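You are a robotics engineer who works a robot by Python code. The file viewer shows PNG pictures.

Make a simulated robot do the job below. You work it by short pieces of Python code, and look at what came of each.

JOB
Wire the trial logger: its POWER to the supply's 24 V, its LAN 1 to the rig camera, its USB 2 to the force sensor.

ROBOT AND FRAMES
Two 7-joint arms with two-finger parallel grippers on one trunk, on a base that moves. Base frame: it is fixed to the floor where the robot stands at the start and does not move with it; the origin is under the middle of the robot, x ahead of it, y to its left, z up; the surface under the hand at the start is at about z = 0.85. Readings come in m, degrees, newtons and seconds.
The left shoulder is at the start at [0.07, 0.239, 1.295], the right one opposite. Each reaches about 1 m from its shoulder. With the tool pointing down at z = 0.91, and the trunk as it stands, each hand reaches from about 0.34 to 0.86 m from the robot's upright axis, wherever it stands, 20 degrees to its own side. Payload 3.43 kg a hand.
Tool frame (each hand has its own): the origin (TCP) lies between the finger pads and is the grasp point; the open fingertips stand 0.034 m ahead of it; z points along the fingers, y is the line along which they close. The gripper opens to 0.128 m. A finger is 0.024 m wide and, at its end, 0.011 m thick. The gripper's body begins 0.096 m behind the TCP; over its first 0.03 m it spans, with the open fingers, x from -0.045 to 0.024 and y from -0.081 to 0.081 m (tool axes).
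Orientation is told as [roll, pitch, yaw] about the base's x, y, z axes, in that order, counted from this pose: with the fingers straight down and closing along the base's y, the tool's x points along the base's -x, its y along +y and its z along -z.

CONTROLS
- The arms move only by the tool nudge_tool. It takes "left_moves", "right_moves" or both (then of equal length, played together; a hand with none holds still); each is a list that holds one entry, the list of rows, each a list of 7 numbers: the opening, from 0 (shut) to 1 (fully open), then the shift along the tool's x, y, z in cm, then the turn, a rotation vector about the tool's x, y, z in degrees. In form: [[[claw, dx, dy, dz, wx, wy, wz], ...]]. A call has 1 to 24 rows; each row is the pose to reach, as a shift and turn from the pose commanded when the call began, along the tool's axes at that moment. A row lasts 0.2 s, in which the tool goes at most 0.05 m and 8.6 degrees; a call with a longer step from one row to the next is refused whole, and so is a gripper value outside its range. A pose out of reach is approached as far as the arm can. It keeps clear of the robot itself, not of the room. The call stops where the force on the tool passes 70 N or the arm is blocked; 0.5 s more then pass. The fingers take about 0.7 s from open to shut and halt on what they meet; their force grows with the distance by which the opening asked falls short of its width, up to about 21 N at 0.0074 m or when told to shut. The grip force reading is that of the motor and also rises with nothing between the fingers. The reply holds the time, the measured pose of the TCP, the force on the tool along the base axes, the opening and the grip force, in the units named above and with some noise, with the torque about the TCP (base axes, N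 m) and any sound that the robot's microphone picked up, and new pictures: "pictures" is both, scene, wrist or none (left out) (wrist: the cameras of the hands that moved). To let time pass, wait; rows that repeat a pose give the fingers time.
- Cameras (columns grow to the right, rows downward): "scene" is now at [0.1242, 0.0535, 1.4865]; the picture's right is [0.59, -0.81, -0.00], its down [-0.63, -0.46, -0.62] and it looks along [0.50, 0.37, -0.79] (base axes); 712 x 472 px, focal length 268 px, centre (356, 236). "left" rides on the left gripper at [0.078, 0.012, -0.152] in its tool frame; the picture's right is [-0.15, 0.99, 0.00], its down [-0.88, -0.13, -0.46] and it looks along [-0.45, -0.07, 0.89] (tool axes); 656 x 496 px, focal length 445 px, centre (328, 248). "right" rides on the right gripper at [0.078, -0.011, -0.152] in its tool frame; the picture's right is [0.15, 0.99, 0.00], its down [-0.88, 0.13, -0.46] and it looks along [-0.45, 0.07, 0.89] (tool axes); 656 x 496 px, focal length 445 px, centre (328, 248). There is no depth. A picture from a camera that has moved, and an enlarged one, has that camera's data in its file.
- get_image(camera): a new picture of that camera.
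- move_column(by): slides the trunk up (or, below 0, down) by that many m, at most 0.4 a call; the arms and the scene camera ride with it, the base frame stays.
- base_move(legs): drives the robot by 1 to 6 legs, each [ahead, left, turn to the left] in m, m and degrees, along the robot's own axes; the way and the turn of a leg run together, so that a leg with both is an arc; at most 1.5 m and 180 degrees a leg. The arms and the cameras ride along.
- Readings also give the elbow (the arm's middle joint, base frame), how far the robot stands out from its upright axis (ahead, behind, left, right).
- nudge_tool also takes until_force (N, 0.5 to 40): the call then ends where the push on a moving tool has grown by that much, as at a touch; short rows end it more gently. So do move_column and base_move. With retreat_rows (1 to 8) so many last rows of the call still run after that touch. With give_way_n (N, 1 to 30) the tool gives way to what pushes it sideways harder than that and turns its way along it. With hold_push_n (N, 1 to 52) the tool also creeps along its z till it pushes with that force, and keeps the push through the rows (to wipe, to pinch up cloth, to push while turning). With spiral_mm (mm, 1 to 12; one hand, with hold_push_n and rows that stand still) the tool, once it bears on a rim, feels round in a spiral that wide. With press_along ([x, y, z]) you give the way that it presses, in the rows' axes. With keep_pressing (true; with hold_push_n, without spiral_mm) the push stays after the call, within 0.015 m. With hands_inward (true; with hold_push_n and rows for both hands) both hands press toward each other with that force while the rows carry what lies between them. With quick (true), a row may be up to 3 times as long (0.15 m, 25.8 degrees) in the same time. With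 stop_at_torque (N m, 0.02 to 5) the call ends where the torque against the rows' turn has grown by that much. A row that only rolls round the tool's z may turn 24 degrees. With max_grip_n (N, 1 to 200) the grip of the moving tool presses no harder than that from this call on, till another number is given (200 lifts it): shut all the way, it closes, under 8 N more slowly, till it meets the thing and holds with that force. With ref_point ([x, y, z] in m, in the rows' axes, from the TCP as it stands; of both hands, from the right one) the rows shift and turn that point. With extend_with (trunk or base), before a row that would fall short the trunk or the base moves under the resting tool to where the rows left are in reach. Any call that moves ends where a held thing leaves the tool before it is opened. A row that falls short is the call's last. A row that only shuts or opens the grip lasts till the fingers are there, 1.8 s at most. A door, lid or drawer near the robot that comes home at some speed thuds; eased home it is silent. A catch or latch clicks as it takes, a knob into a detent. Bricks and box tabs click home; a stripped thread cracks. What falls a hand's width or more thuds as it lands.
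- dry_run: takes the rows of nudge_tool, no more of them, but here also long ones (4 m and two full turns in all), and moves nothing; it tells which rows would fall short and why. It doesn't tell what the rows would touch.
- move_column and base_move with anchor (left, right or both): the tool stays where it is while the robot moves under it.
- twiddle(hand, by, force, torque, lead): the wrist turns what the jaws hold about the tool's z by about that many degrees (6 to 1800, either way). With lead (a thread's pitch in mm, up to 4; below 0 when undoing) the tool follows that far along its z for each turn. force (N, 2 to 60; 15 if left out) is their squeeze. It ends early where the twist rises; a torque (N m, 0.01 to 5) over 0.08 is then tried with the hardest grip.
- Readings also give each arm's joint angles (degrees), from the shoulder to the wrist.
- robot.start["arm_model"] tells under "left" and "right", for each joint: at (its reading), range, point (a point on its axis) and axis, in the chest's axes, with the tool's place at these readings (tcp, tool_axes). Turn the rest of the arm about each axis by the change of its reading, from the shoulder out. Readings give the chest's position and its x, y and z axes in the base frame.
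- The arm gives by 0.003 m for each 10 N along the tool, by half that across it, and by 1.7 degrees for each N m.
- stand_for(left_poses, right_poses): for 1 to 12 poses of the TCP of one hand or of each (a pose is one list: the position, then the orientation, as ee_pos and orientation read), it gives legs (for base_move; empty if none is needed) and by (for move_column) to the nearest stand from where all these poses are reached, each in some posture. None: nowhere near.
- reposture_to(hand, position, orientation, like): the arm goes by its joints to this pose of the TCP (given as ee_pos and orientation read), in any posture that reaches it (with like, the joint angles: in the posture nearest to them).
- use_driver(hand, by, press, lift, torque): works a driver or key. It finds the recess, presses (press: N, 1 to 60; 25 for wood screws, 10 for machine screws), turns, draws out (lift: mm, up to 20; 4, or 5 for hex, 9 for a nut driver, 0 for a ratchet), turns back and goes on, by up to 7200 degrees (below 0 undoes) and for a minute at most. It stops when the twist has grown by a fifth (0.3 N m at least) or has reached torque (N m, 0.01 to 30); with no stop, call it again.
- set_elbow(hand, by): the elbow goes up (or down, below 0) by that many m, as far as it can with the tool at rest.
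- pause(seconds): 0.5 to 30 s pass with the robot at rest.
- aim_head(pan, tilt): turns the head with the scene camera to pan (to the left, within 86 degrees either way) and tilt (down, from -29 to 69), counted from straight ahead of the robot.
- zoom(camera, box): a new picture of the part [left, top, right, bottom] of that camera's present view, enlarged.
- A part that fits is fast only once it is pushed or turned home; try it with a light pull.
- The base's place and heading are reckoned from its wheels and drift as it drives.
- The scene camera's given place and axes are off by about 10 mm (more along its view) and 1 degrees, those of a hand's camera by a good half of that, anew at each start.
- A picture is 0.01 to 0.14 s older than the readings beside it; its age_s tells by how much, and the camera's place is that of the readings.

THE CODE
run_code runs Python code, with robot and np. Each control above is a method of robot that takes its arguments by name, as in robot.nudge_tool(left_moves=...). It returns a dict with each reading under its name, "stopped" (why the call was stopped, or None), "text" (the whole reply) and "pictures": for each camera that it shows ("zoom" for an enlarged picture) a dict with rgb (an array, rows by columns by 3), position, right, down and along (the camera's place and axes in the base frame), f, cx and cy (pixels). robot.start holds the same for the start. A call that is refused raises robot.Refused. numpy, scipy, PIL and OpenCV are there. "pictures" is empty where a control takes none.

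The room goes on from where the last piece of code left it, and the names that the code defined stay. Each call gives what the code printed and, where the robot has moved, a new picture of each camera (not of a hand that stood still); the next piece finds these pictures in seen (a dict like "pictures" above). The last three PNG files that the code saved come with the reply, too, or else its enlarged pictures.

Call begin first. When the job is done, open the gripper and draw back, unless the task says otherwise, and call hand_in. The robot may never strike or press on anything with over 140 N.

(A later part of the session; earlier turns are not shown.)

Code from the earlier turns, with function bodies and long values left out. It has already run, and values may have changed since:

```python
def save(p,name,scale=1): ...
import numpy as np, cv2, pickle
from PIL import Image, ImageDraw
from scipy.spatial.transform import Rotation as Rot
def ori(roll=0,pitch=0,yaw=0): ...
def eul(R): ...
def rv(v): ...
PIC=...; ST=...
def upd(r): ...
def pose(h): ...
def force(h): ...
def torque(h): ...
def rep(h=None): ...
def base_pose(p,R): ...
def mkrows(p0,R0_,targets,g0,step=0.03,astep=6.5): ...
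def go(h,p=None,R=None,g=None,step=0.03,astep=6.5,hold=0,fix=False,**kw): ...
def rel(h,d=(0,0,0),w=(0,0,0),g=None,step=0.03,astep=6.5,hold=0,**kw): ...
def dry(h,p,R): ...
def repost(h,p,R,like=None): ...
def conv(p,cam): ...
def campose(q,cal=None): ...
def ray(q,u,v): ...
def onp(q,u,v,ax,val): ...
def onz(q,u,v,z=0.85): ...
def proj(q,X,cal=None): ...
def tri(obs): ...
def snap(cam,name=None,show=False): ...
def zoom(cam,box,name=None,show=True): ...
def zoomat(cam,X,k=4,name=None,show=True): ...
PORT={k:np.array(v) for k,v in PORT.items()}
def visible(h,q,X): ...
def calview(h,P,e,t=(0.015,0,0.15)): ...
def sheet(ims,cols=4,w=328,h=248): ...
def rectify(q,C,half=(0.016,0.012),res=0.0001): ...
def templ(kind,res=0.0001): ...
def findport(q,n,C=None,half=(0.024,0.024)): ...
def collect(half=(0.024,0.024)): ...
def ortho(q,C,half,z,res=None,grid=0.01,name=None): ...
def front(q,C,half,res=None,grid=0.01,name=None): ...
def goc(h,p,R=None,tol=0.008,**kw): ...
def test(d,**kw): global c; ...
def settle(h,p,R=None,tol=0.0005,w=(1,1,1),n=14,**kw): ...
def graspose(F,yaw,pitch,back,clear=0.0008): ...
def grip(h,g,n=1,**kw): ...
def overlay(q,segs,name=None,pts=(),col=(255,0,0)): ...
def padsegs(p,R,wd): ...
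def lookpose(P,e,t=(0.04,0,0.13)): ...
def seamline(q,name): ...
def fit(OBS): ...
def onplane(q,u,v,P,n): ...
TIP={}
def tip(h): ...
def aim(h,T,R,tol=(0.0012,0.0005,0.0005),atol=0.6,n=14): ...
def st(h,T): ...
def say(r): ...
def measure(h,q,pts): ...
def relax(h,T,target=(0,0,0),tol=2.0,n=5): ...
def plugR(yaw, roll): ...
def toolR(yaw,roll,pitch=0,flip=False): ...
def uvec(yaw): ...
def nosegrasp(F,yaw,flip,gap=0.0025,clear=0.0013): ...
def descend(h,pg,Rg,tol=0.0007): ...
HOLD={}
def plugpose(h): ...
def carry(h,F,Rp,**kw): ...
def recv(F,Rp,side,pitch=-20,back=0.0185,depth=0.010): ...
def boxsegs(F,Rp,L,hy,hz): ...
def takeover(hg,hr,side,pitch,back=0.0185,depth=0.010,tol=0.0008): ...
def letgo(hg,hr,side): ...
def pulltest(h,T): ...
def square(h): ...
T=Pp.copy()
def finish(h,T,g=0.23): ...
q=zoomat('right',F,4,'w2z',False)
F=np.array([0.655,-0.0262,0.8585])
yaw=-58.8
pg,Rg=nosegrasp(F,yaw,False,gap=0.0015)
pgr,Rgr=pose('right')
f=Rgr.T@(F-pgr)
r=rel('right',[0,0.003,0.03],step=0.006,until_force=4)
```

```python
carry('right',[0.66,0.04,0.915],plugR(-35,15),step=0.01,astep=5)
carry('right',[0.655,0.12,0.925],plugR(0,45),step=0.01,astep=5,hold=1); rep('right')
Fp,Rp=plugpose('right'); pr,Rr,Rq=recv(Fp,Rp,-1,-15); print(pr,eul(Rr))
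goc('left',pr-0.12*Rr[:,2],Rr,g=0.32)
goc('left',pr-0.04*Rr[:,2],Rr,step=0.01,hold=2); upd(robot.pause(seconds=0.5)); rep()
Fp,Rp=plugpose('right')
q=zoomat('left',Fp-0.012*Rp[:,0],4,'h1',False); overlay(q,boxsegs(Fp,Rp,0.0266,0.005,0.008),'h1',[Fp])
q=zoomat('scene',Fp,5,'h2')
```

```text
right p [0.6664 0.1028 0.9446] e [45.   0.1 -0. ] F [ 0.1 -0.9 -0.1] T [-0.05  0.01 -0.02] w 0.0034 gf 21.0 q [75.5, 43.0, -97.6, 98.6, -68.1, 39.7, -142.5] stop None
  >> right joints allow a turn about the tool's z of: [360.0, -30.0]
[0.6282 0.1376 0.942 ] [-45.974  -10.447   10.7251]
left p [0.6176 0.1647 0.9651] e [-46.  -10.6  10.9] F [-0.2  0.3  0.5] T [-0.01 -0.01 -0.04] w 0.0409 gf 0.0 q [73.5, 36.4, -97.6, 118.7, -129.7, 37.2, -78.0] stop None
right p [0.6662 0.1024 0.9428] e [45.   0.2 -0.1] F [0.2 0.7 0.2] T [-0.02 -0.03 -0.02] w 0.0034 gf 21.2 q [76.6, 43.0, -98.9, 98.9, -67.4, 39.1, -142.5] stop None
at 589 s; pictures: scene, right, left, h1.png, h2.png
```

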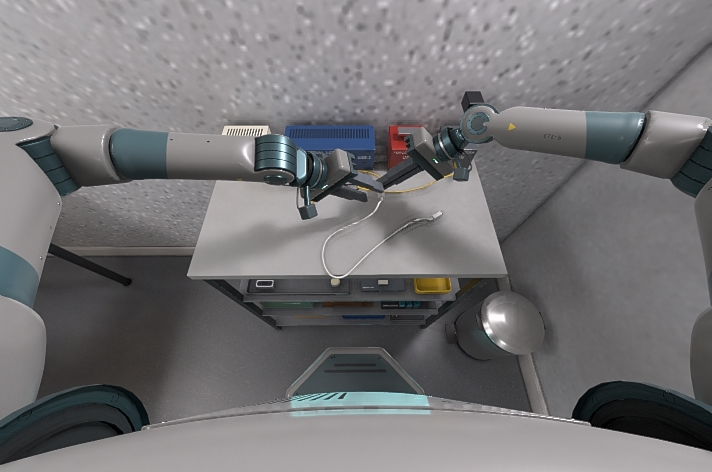

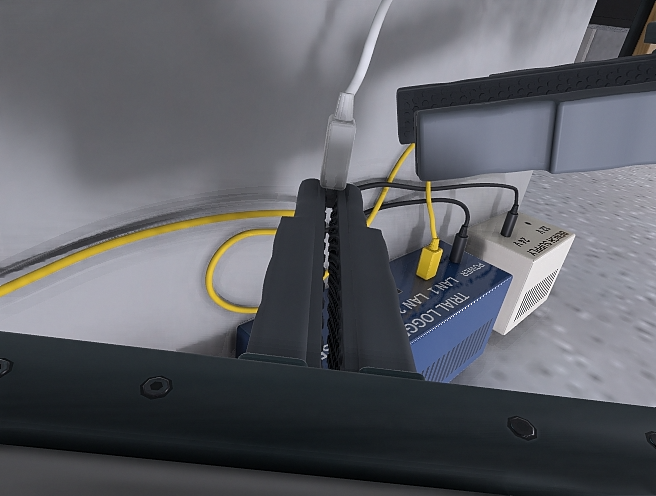

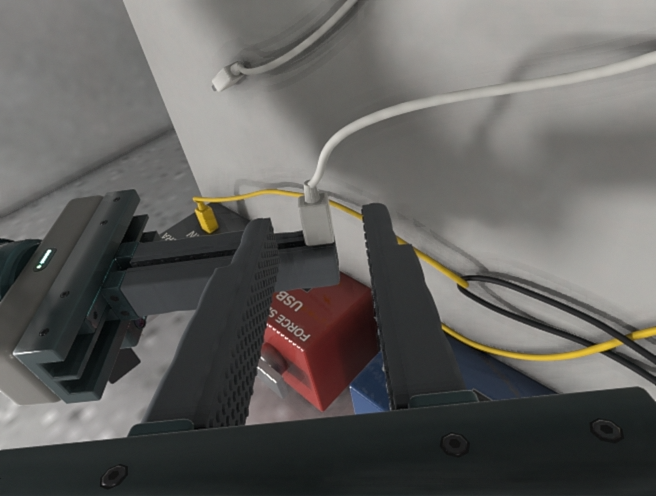

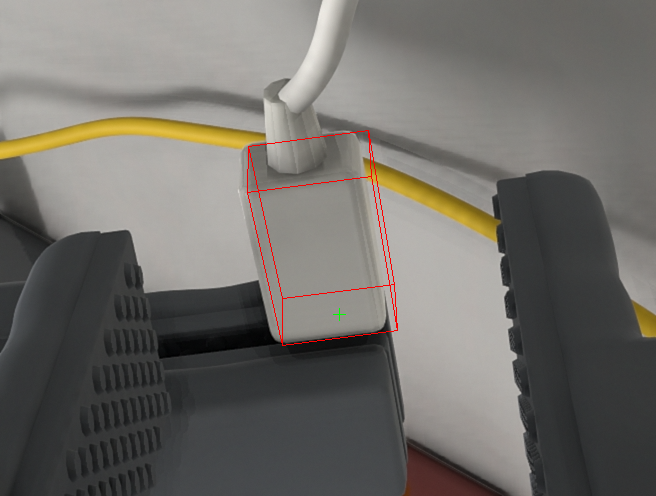

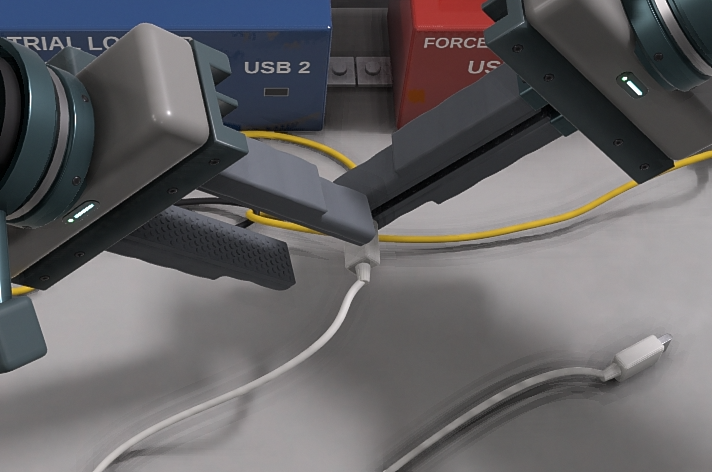

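```python
HOLD['right']=(f+[0.0,0,-0.0012],ori(0,0,0).T)
Fp,Rq=takeover('right','left',-1,-15,back=0.0185,depth=0.009)
grip('left',0.0); upd(robot.pause(seconds=0.6)); rep()
assert 0.013<ST['left_grip_width']<0.018
q=zoomat('right',Fp-0.012*Rq[:,0],3,'h2')
letgo('right','left',-1); square('left')
q=zoomat('left',[322,255],4,'h1')
goc('right',[0.62,-0.10,1.10],ori(25,-15,10),g=0.0)
carry('left',[0.72,0.155,0.925],plugR(0,0),step=0.01,astep=5,hold=2); rep('left')
```

```text
takeover 6 [-0.1  0.   0.6] [0.1 0.2 0.4] [ 0.3  0.6 -0.8] [-0.3  0.2 -0.4]
left p [0.6279 0.1371 0.9421] e [-46.  -10.4  10.3] F [-0.7 -0.2 -0.2] T [ 0.02 -0.01 -0.05] w 0.0148 gf 20.6 q [72.1, 32.0, -98.5, 113.7, -130.9, 35.7, -78.2] stop None
right p [0.6662 0.1023 0.9429] e [45.   0.2 -0. ] F [ 1.  -0.3 -0.5] T [0.01 0.02 0.01] w 0.0034 gf 21.2 q [76.5, 43.0, -98.8, 98.8, -67.3, 39.1, -142.7] stop None
hold [-0.0179  0.0002  0.0294] [-0.9671  0.006   0.2544]
left p [0.693  0.1553 0.9489] e [ -0.  -14.9   0.1] F [-0.7  0.2  0.2] T [0.02 0.05 0.  ] w 0.0147 gf 21.0 q [90.3, 10.3, -109.4, 95.1, -107.4, 70.0, -89.4] stop None
  >> left joints allow a turn about the tool's z of: [80.0, -300.0]
at 608 s; pictures: scene, right, left, h2.png, h1.png
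```

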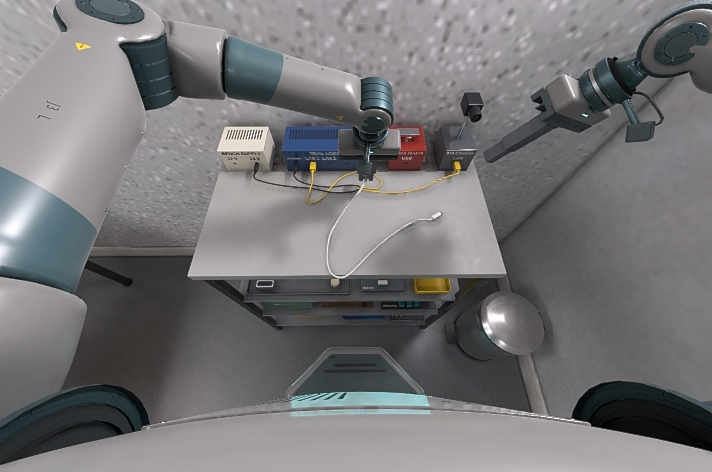

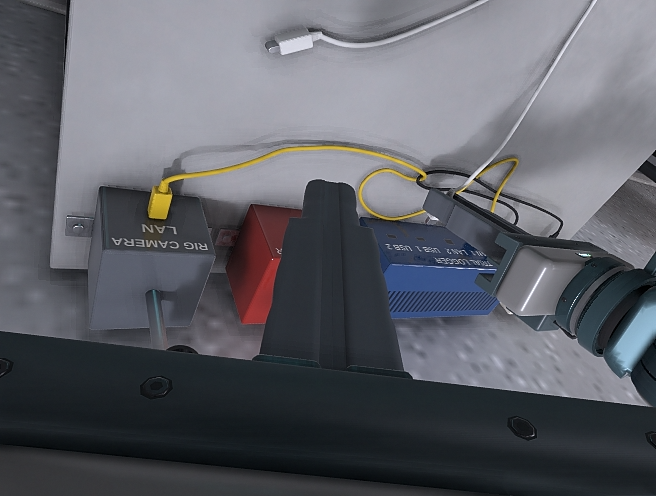

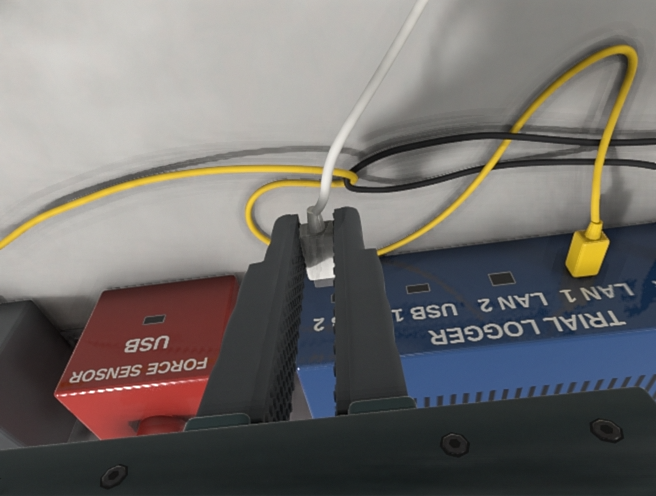

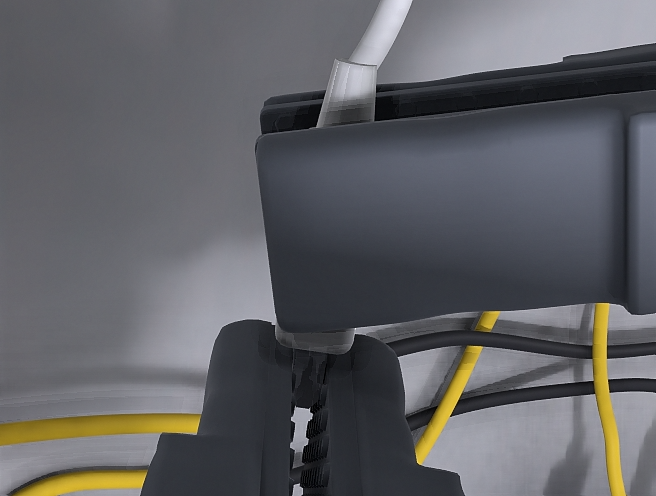

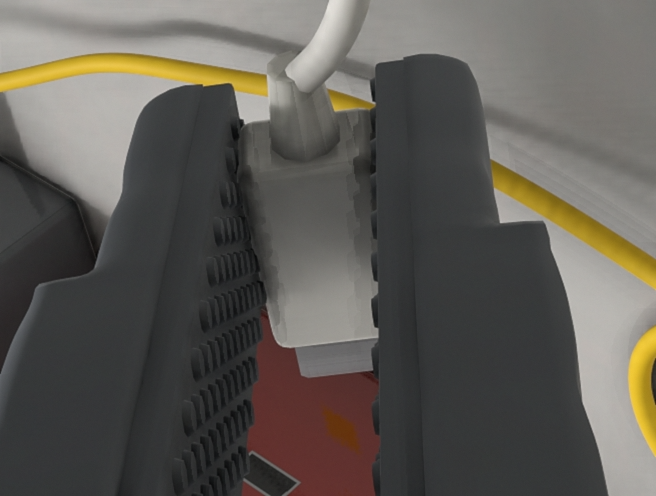

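```python
p,R=lookpose([0.765,0.16,0.887],(0,-54,66),(0.025,0,0.23)); print(p)
goc('right',[0.63,-0.06,1.09],ori(0,-40,45))
goc('right',p,R,hold=1); rep('right')
r=carry('left',[0.757,0.1606,0.905],plugR(0,0),step=0.005,astep=4,until_force=3); upd(robot.pause(seconds=0.6))
q=zoomat('right',[0.75,0.16,0.875],3,'side0')
```

```text
[0.6953 0.0034 1.0424]
right p [ 0.6668 -0.0247  1.0634] e [  1.1 -47.7  55. ] F [ 0.3  0.6 -0.1] T [-0.01 -0.02  0.03] w 0.0 gf 16.4 q [121.2, 52.8, -146.2, 120.2, -93.9, 7.3, -172.8] stop None
  >> right hand out of reach, approached as far as the arm can: row 3 (row 3: joint 3, 7 at its end (1 is at the shoulder); short by 0.02 m and 5.0 degrees)
  >> right joints allow a turn about the tool's z of: [350.0, 0.0]
Traceback (most recent call last):
  File "code68", line 4, in <module>
    goc('right',p,R,hold=1); rep('right')
    ~~~^^^^^^^^^^^^^^^^^^^^
RuntimeError: did not arrive
at 612 s; pictures: scene, right
```

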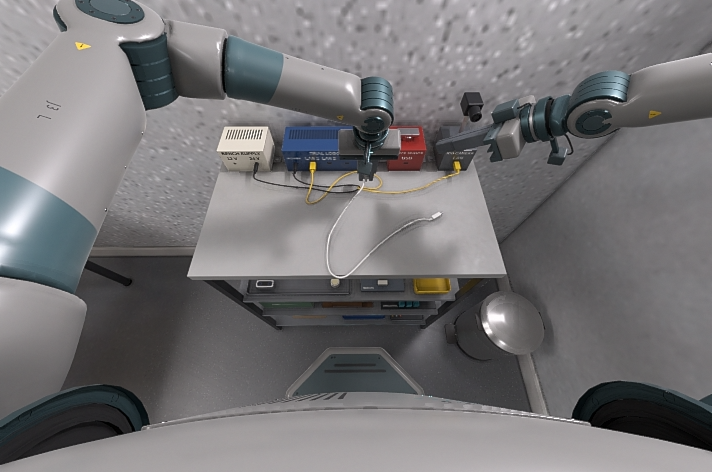

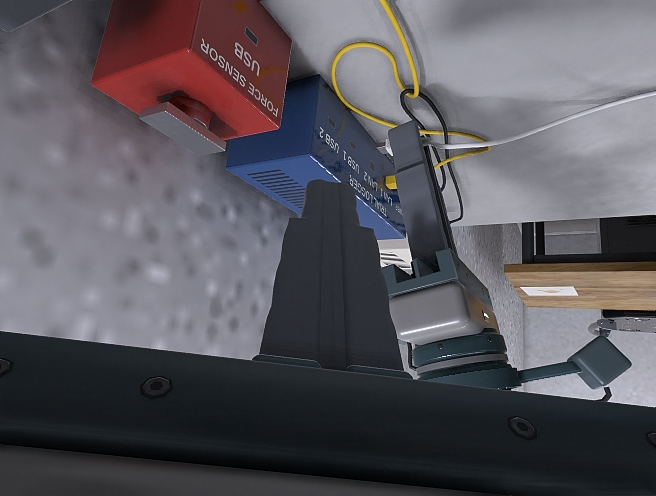

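```python
r=carry('left',[0.757,0.1606,0.905],plugR(0,0),step=0.005,astep=4,until_force=3); upd(robot.pause(seconds=0.6)); rep()
q=zoomat('right',[0.75,0.16,0.878],3.5,'side0')
```

```text
left p [0.7306 0.1594 0.9285] e [ -0.  -14.9   0.1] F [ 0.1 -0.9  0.4] T [ 0.02 -0.03 -0.02] w 0.0147 gf 21.0 q [88.4, 9.2, -110.1, 87.0, -106.6, 67.2, -95.7] stop None
right p [ 0.6665 -0.0244  1.0633] e [  1.2 -47.8  55.1] F [ 0.3  0.1 -0.5] T [0.01 0.02 0.01] w 0.0 gf 16.8 q [121.2, 52.5, -146.6, 120.0, -93.9, 6.8, -172.8] stop None
at 616 s; pictures: scene, left, side0.png
```

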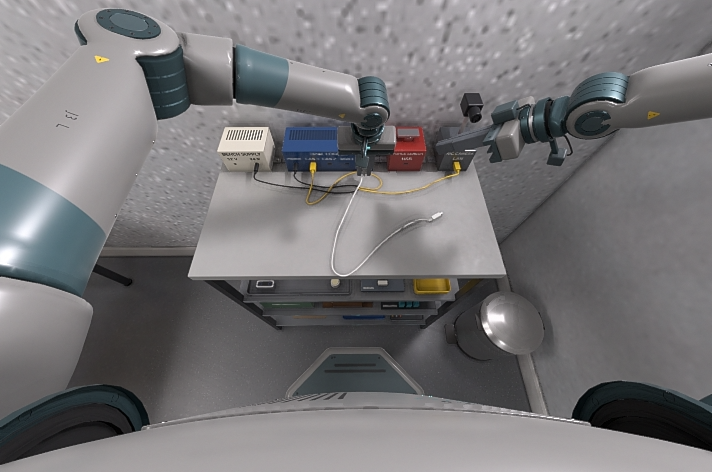

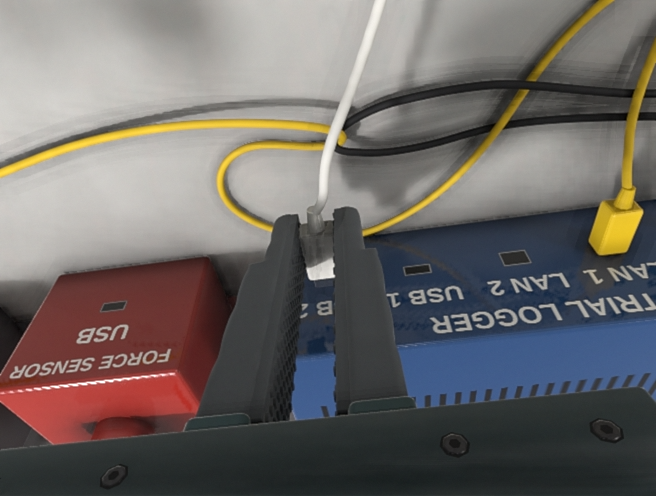

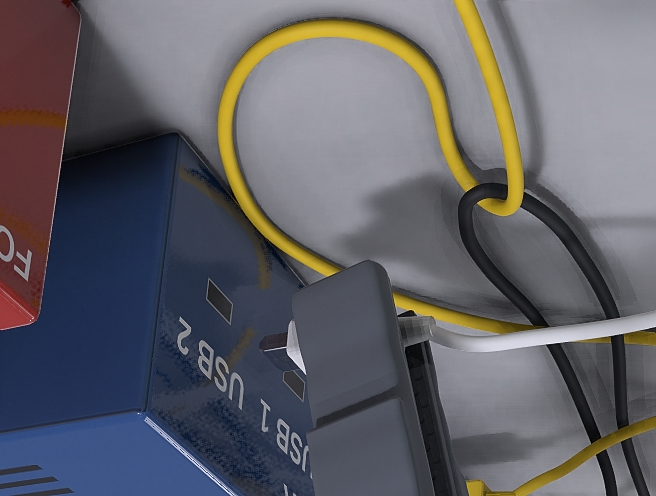

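```python
r=carry('left',[0.759,0.1606,0.887],plugR(0,0),step=0.004,astep=4,until_force=3); upd(robot.pause(seconds=0.6)); rep('left')
Fp,Rp=plugpose('left'); TIP['left']=HOLD['left'][0]+0.009*HOLD['left'][1][:,0]
def crop2(im,c,name,half=(164,124)):
    x0=int(np.clip(c[0]-half[0],0,656-2*half[0])); y0=int(np.clip(c[1]-half[1],0,496-2*half[1]))
    a=np.array(im.crop((x0,y0,x0+2*half[0],y0+2*half[1])).resize((half[0]*6,half[1]*6),Image.BICUBIC)).astype(float)
    a=np.clip(255*(a/255)**0.7,0,255).astype(np.uint8); Image.fromarray(a).save(name+'.png'); print(name,'crop origin',x0,y0,'scale 3')
q=zoomat('right',[0.772,0.16,0.887],6,'side1',False); crop2(overlay(q,boxsegs(Fp+0.0075*Rp[:,0],Rp,0.0075,0.006,0.00225),None,[PORT['usb2']]),proj(q,[0.772,0.16,0.887]),'side1')
q=zoomat('left',[322,285],5,'own',False); crop2(overlay(q,boxsegs(Fp+0.0075*Rp[:,0],Rp,0.0075,0.006,0.00225),None,[PORT['usb2']]),proj(q,[0.774,0.159,0.887]),'own')
print(Fp,Rot.from_matrix(Rp).as_euler('xyz',degrees=True))
print(findport(PIC['side1'],'usb2',half=(0.014,0.010)),findport(PIC['own'],'usb2',half=(0.014,0.010)))
```

```text
left p [0.7348 0.1611 0.9115] e [ -0.  -14.9   0.1] F [-0.4  0.2  0.7] T [ 0.02  0.03 -0.03] w 0.0147 gf 20.8 q [86.8, 9.0, -110.8, 85.5, -107.7, 66.0, -96.2] stop None
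side1 crop origin 163 124 scale 3
own crop origin 186 161 scale 3
[0.7597 0.1611 0.8876] [-0.     -0.1628  0.1   ]
(array([270.7284, 265.4405]), 0.9123303294181824, array([0.7816, 0.1591, 0.8886])) (array([351.3355, 331.8767]), 0.8148463368415833, array([0.7816, 0.158 , 0.8865]))
at 618 s; pictures: scene, left, side1.png, own.png
```

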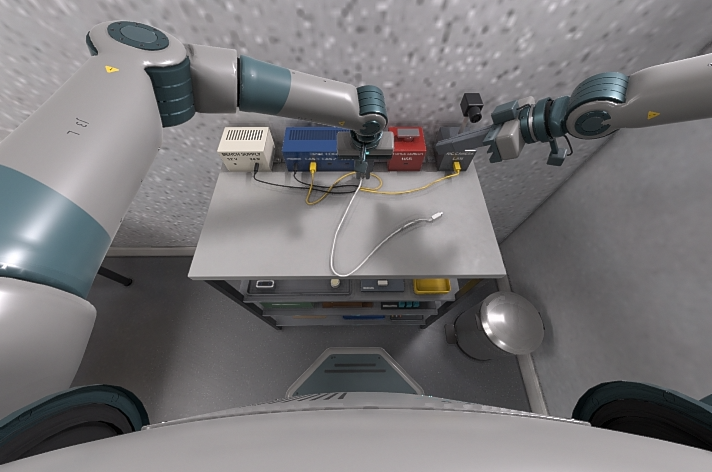

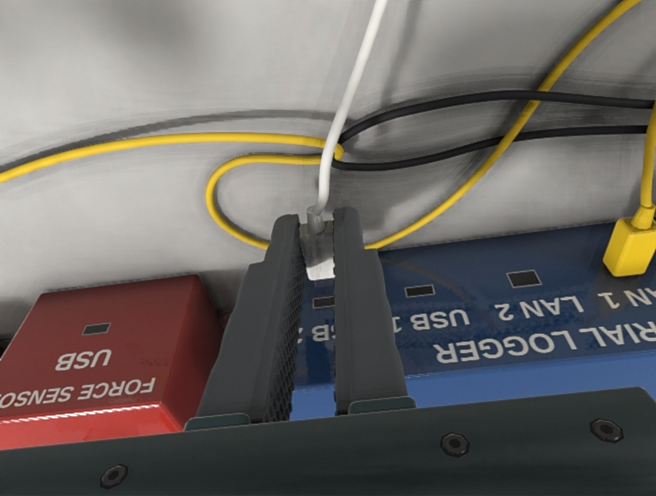

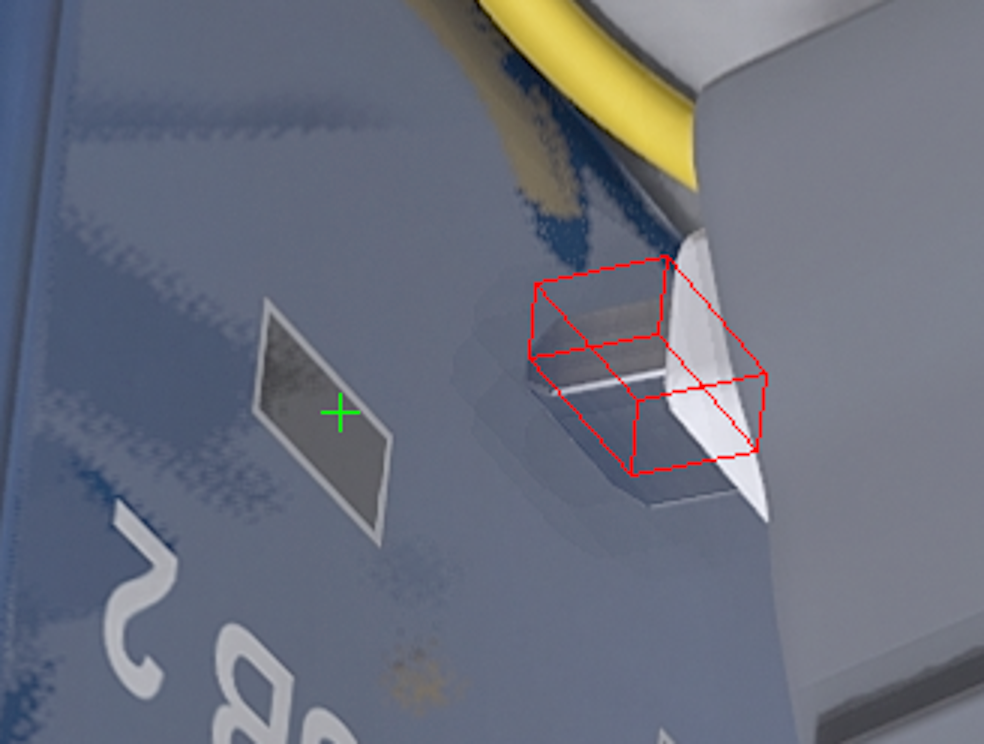

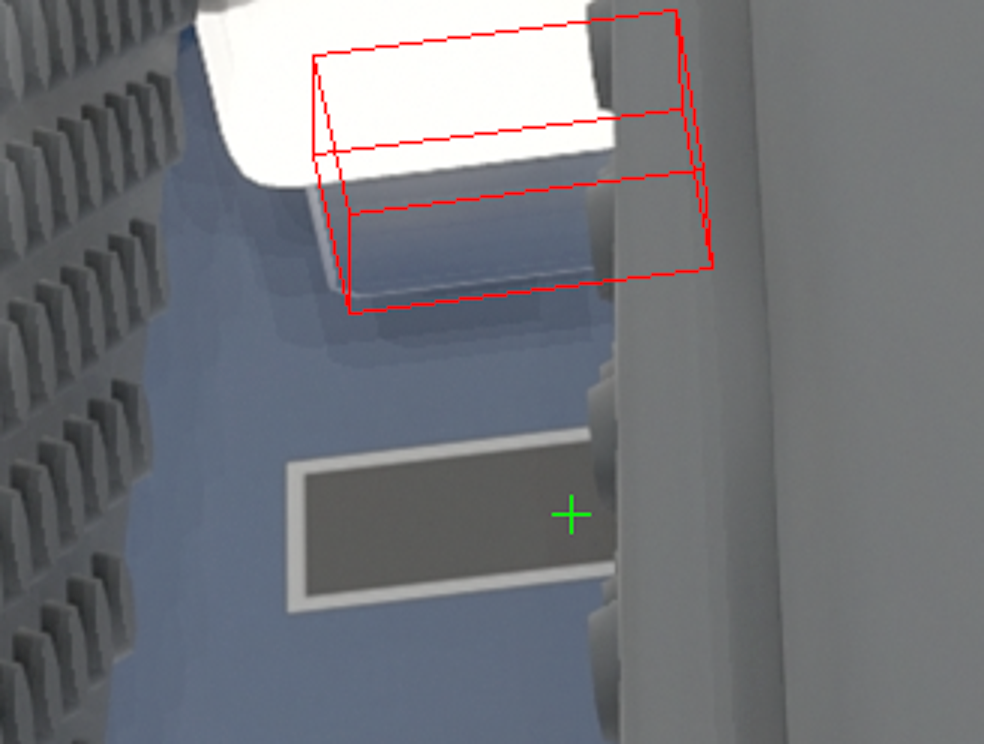

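```python
Pp,e1=tri([('side1',270.7,265.4),('own',351.3,331.9)]); print('port',Pp,e1)
A,e2=tri([('side1',346.3,255),('own',297,257.7)]); print(A,e2)
tp=A+[0.0015,0.0059,-0.0022]; p,R=pose('left'); print('tip',tp,'model',tip('left'))
TIP['left']=R.T@(tp-p); print(TIP['left'])
T=Pp.copy(); Rin=plugR(0,0)@HOLD['left'][1].T; print(eul(Rin))
aim('left',T-[0.0035,0,0],Rin,tol=(0.0015,0.0006,0.0006),n=20); st('left',T)
e=tip('left')-T
r=rel('left',[0.005-e[0],-0.5*e[1],-0.5*e[2]],step=0.001,until_force=5); say(r); st('left',T)
q=zoomat('right',[0.772,0.16,0.887],6,'side2',False); crop2(overlay(q,[],None,[T]),proj(q,T),'side2')
q=zoomat('left',[322,285],5,'own2',False); crop2(overlay(q,[],None,[T]),proj(q,T),'own2')
```

```text
port [0.7806 0.1582 0.8885] [array([ 3.2, -4.3]), array([1.7, 7.9])]
[0.7652 0.155  0.8917] [array([ 3. , -3.7]), array([1.5, 7.3])]
tip [0.7667 0.1609 0.8895] model [0.7687 0.1611 0.8877]
[-0.0251 -0.0002  0.0295]
[  0.     -14.7372   0.    ]
aim 2 [ 0.4  0.5 -0.6] [ -0.  -14.9   0.1]
tip-port mm [-3.1  0.5 -0.6] F [ 0.6 -0.4 -0.3] T [0.02 0.   0.01] e [ -0.  -14.9   0.1] w 0.0147
  >> stopped in row 9 (left hand): the force on the tool changed by as much as was asked; the commanded pose now lies on the row's line, as far along as the tool got
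tip-port mm [ 1.3  0.8 -1. ] F [-0.3 -0.3 -0.7] T [-0.02  0.01  0.02] e [  0.  -14.8   0.1] w 0.0147
side2 crop origin 111 137 scale 3
own2 crop origin 181 104 scale 3
at 624 s; pictures: scene, left, side2.png, own2.png
```

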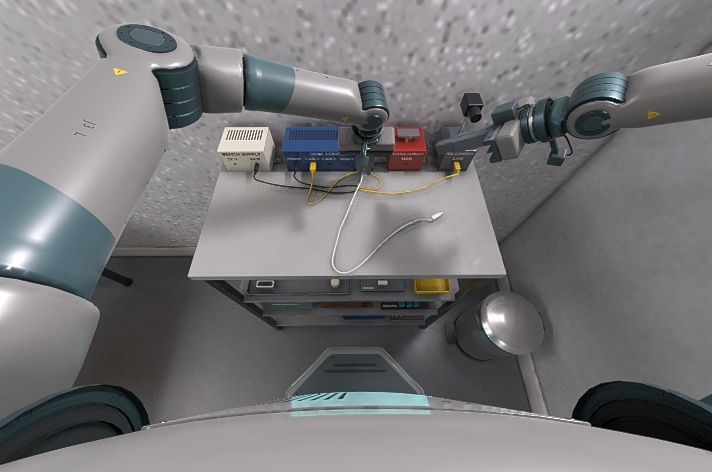

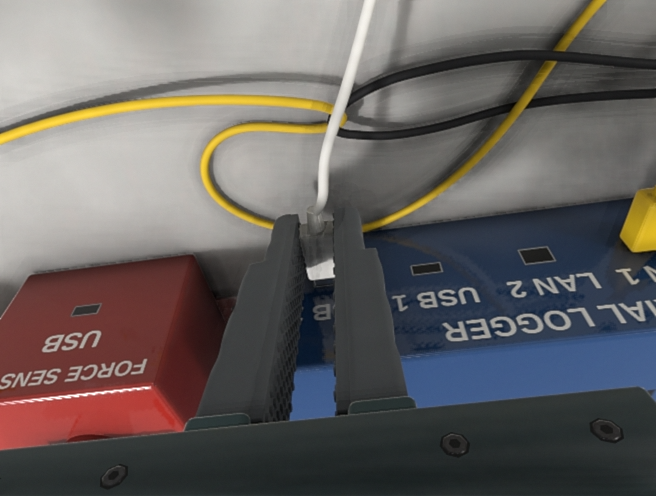

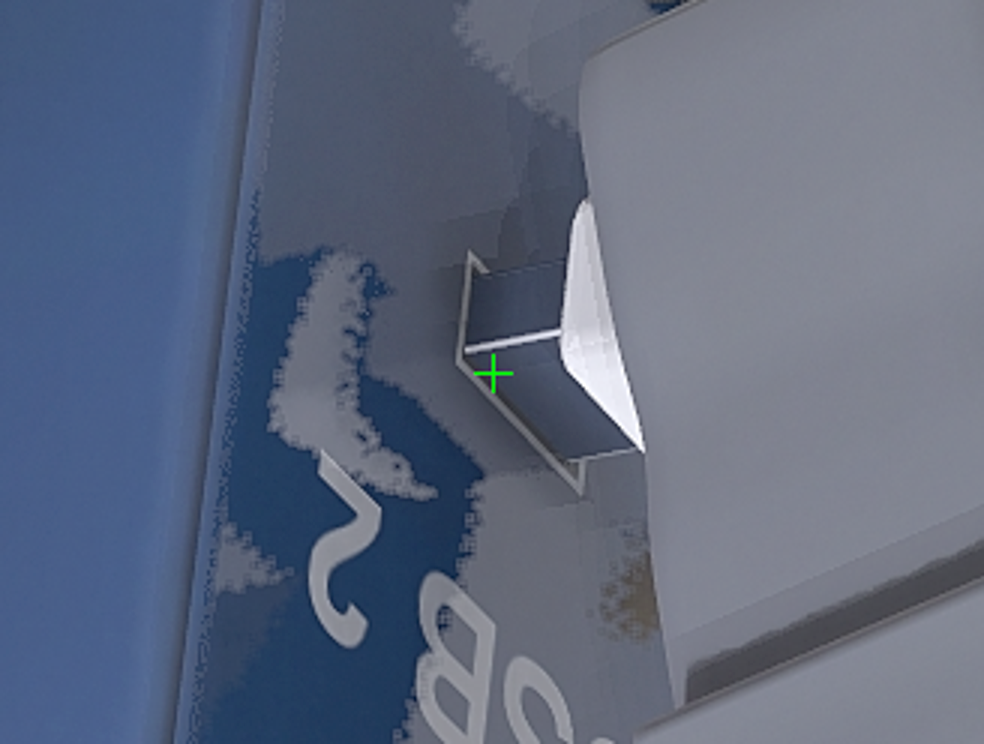

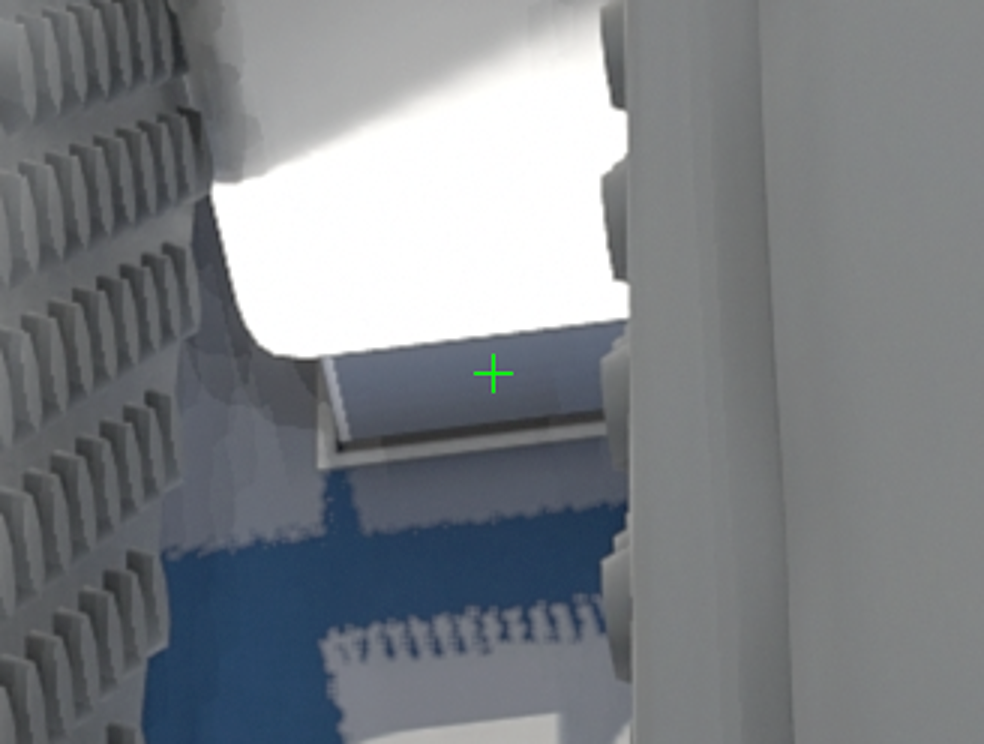

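```python
r=rel('left',[0.011,0,0],step=0.001,until_force=14); say(r); st('left',T)
q=zoomat('right',[0.772,0.16,0.887],6,'side2',False); crop2(overlay(q,[],None,[]),proj(q,T),'side2')
q=zoomat('left',[322,285],5,'own2')
```

```text
>> heard: snap
tip-port mm [ 7.5  1.6 -0.5] F [-10.2   2.2   0.1] T [0.07 0.2  0.05] e [  0.2 -14.1   0.2] w 0.0147
side2 crop origin 108 136 scale 3
at 627 s; pictures: scene, left, side2.png, own2.png
```

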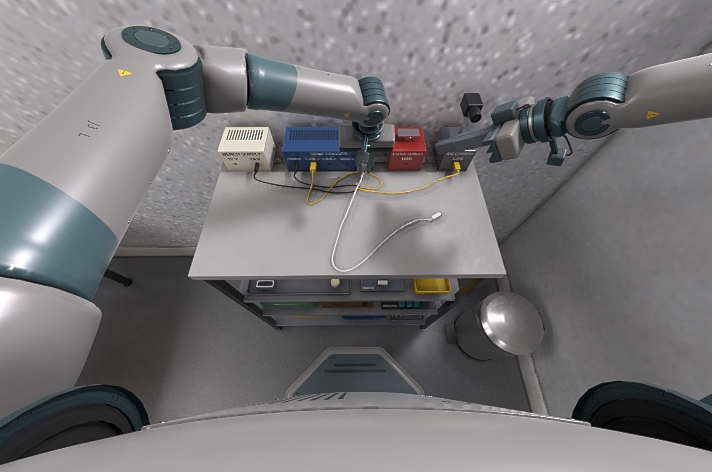

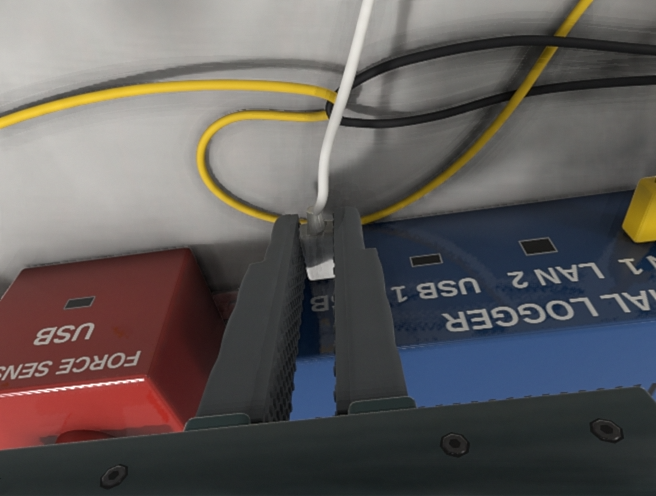

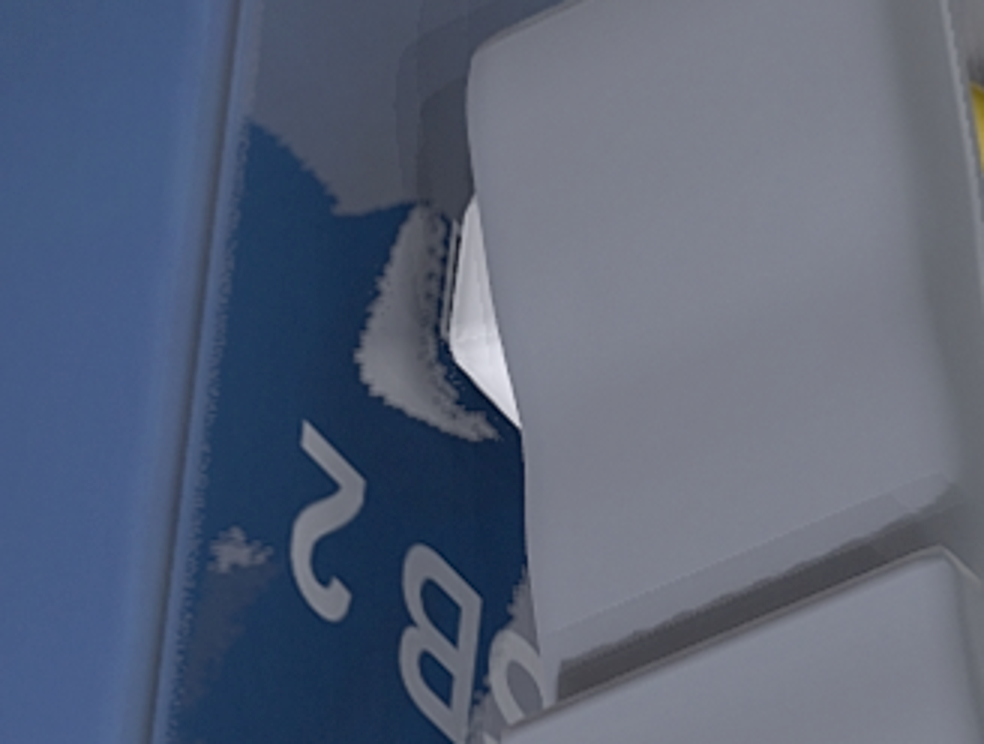

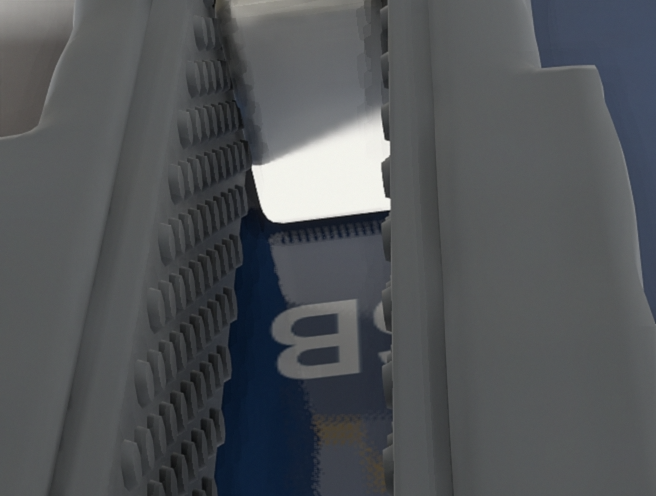

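```python
r=rel('left',[-0.0022,0.0002,0],step=0.001); say(r); st('left',T)
r=rel('left',[0,0,0],hold=6,hold_push_n=2.5,press_along=[-1,0,0]); say(r); st('left',T)
finish('left',T)
q=zoomat('right',[0.765,0.16,0.887],6,'side2')
goc('left',[0.68,0.20,1.03],ori(0,-15,0))
goc('left',[0.60,0.35,1.08],ori(0,-10,0),g=0.2)
goc('right',[0.62,-0.08,1.10],ori(0,-25,20),tol=0.02); rep('right')
goc('right',[0.60,-0.04,1.0],ori(0,0,-50),g=0.5,hold=2); rep('right')
q=zoomat('right',[0.612,-0.035,0.86],3,'wz',False); ortho(q,[0.612,-0.035],0.04,0.866,name='o2')
F=np.array([0.6191,-0.0481,0.858]); pg,Rg=nosegrasp(F,-59.7,False,gap=0.0015)
print(dry('left',pg,Rg))
```

```text
tip-port mm [ 7.6  1.6 -0.5] F [-6.8  3.2 -0.4] T [0.05 0.21 0.12] e [  0.2 -14.2   0.2] w 0.0147
tip-port mm [ 7.5  1.5 -0.4] F [ 5.2  0.8 -4.3] T [0.03 0.02 0.02] e [  0.2 -14.8  -0. ] w 0.0147
tip-port mm [ 7.5  1.5 -0.5] F [-3.2  3.5 -2.3] T [0.08 0.07 0.06] e [  0.2 -14.4   0.2] w 0.0147
right p [ 0.6186 -0.0799  1.1009] e [ -0.2 -25.   19.9] F [-0.6  0.4 -0.9] T [0.01 0.02 0.  ] w 0.0 gf 16.5 q [117.1, 58.4, -121.0, 131.2, -106.1, 60.0, -123.2] stop None
  >> right joints allow a turn about the tool's z of: [300.0, -50.0]
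right p [ 0.5994 -0.039   0.9978] e [  0.    0.3 -49.9] F [0.2 1.8 0.2] T [-0.02  0.01  0.  ] w 0.0642 gf 0.0 q [103.8, 43.0, -119.8, 117.4, -90.1, 67.2, -58.4] stop None
  >> right joints allow a turn about the tool's z of: [230.0, -110.0]
left hand would fall short: row 5, 6 (row 5: the arm would meet the other arm; short by 0.048 m and 6.0 degrees; the last pose is in reach with the trunk moved by -0.45 m; with extend_with the robot looks for a place from which the rows are in reach)
at 644 s; pictures: scene, right, left, side2.png, o2.png
```

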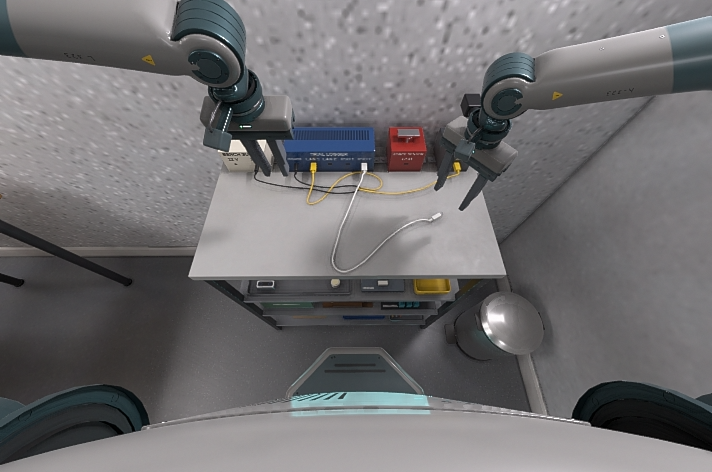

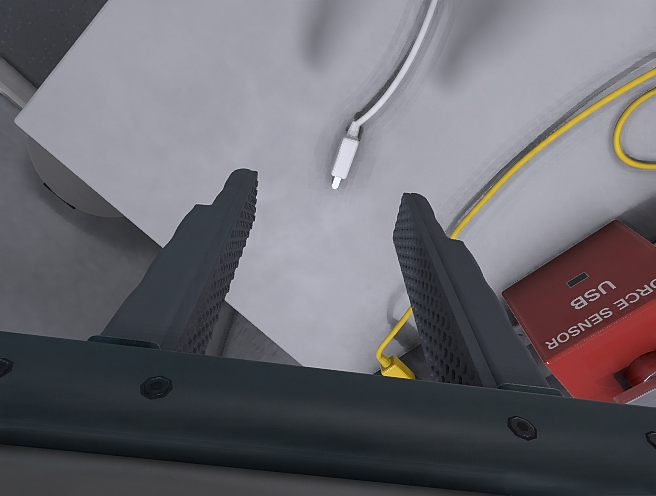

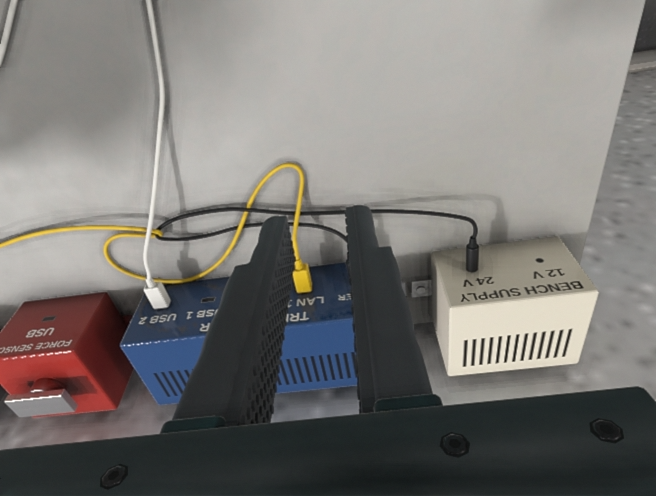

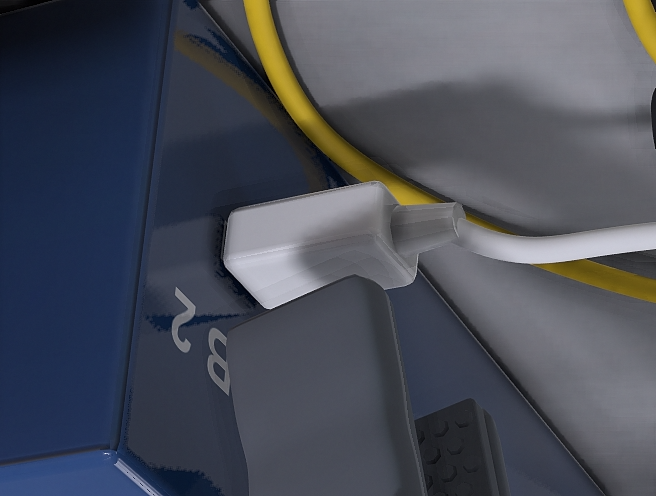

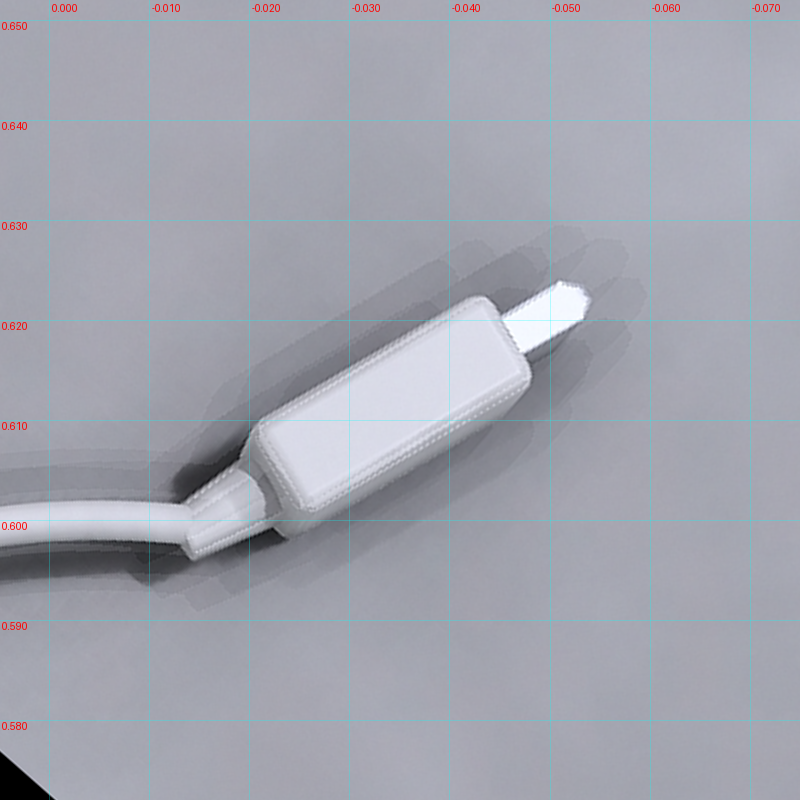

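```python
goc('right',[0.56,-0.24,1.10],ori(10,-10,0),g=0.32); rep('right')
F=np.array([0.6186,-0.046,0.858]); yaw=-59.7; pg,Rg=nosegrasp(F,yaw,False,gap=0.0015)
t=dry('left',pg,Rg); print(t)
assert 'every row' in t
goc('left',pg+[0,0.05,0.12],ori(0,0,-45),g=0.22)
goc('left',pg+[0,0,0.03],Rg,hold=2); rep('left')
q=zoomat('left',F,4,'w1z',False)
ortho(q,F[:2],0.03,0.866,name='o2')
```

```text
right p [ 0.563  -0.2421  1.1018] e [ 10.2 -10.2   0.3] F [ 0.7 -1.  -0.1] T [0.01 0.03 0.01] w 0.0412 gf 0.1 q [117.3, 80.4, -115.5, 120.9, -84.0, 74.6, -142.0] stop None
  >> right joints allow a turn about the tool's z of: [310.0, -30.0]
every row is in reach
left p [ 0.624  -0.0569  0.9128] e [  0.3   0.  -59.7] F [-0.2  0.5 -0.5] T [-0.   -0.04  0.  ] w 0.0279 gf 0.1 q [82.8, -18.4, -106.1, 61.4, -89.9, 74.6, -158.8] stop None
  >> left joints allow a turn about the tool's z of: [10.0, -330.0]
at 651 s; pictures: scene, right, left, o2.png
```

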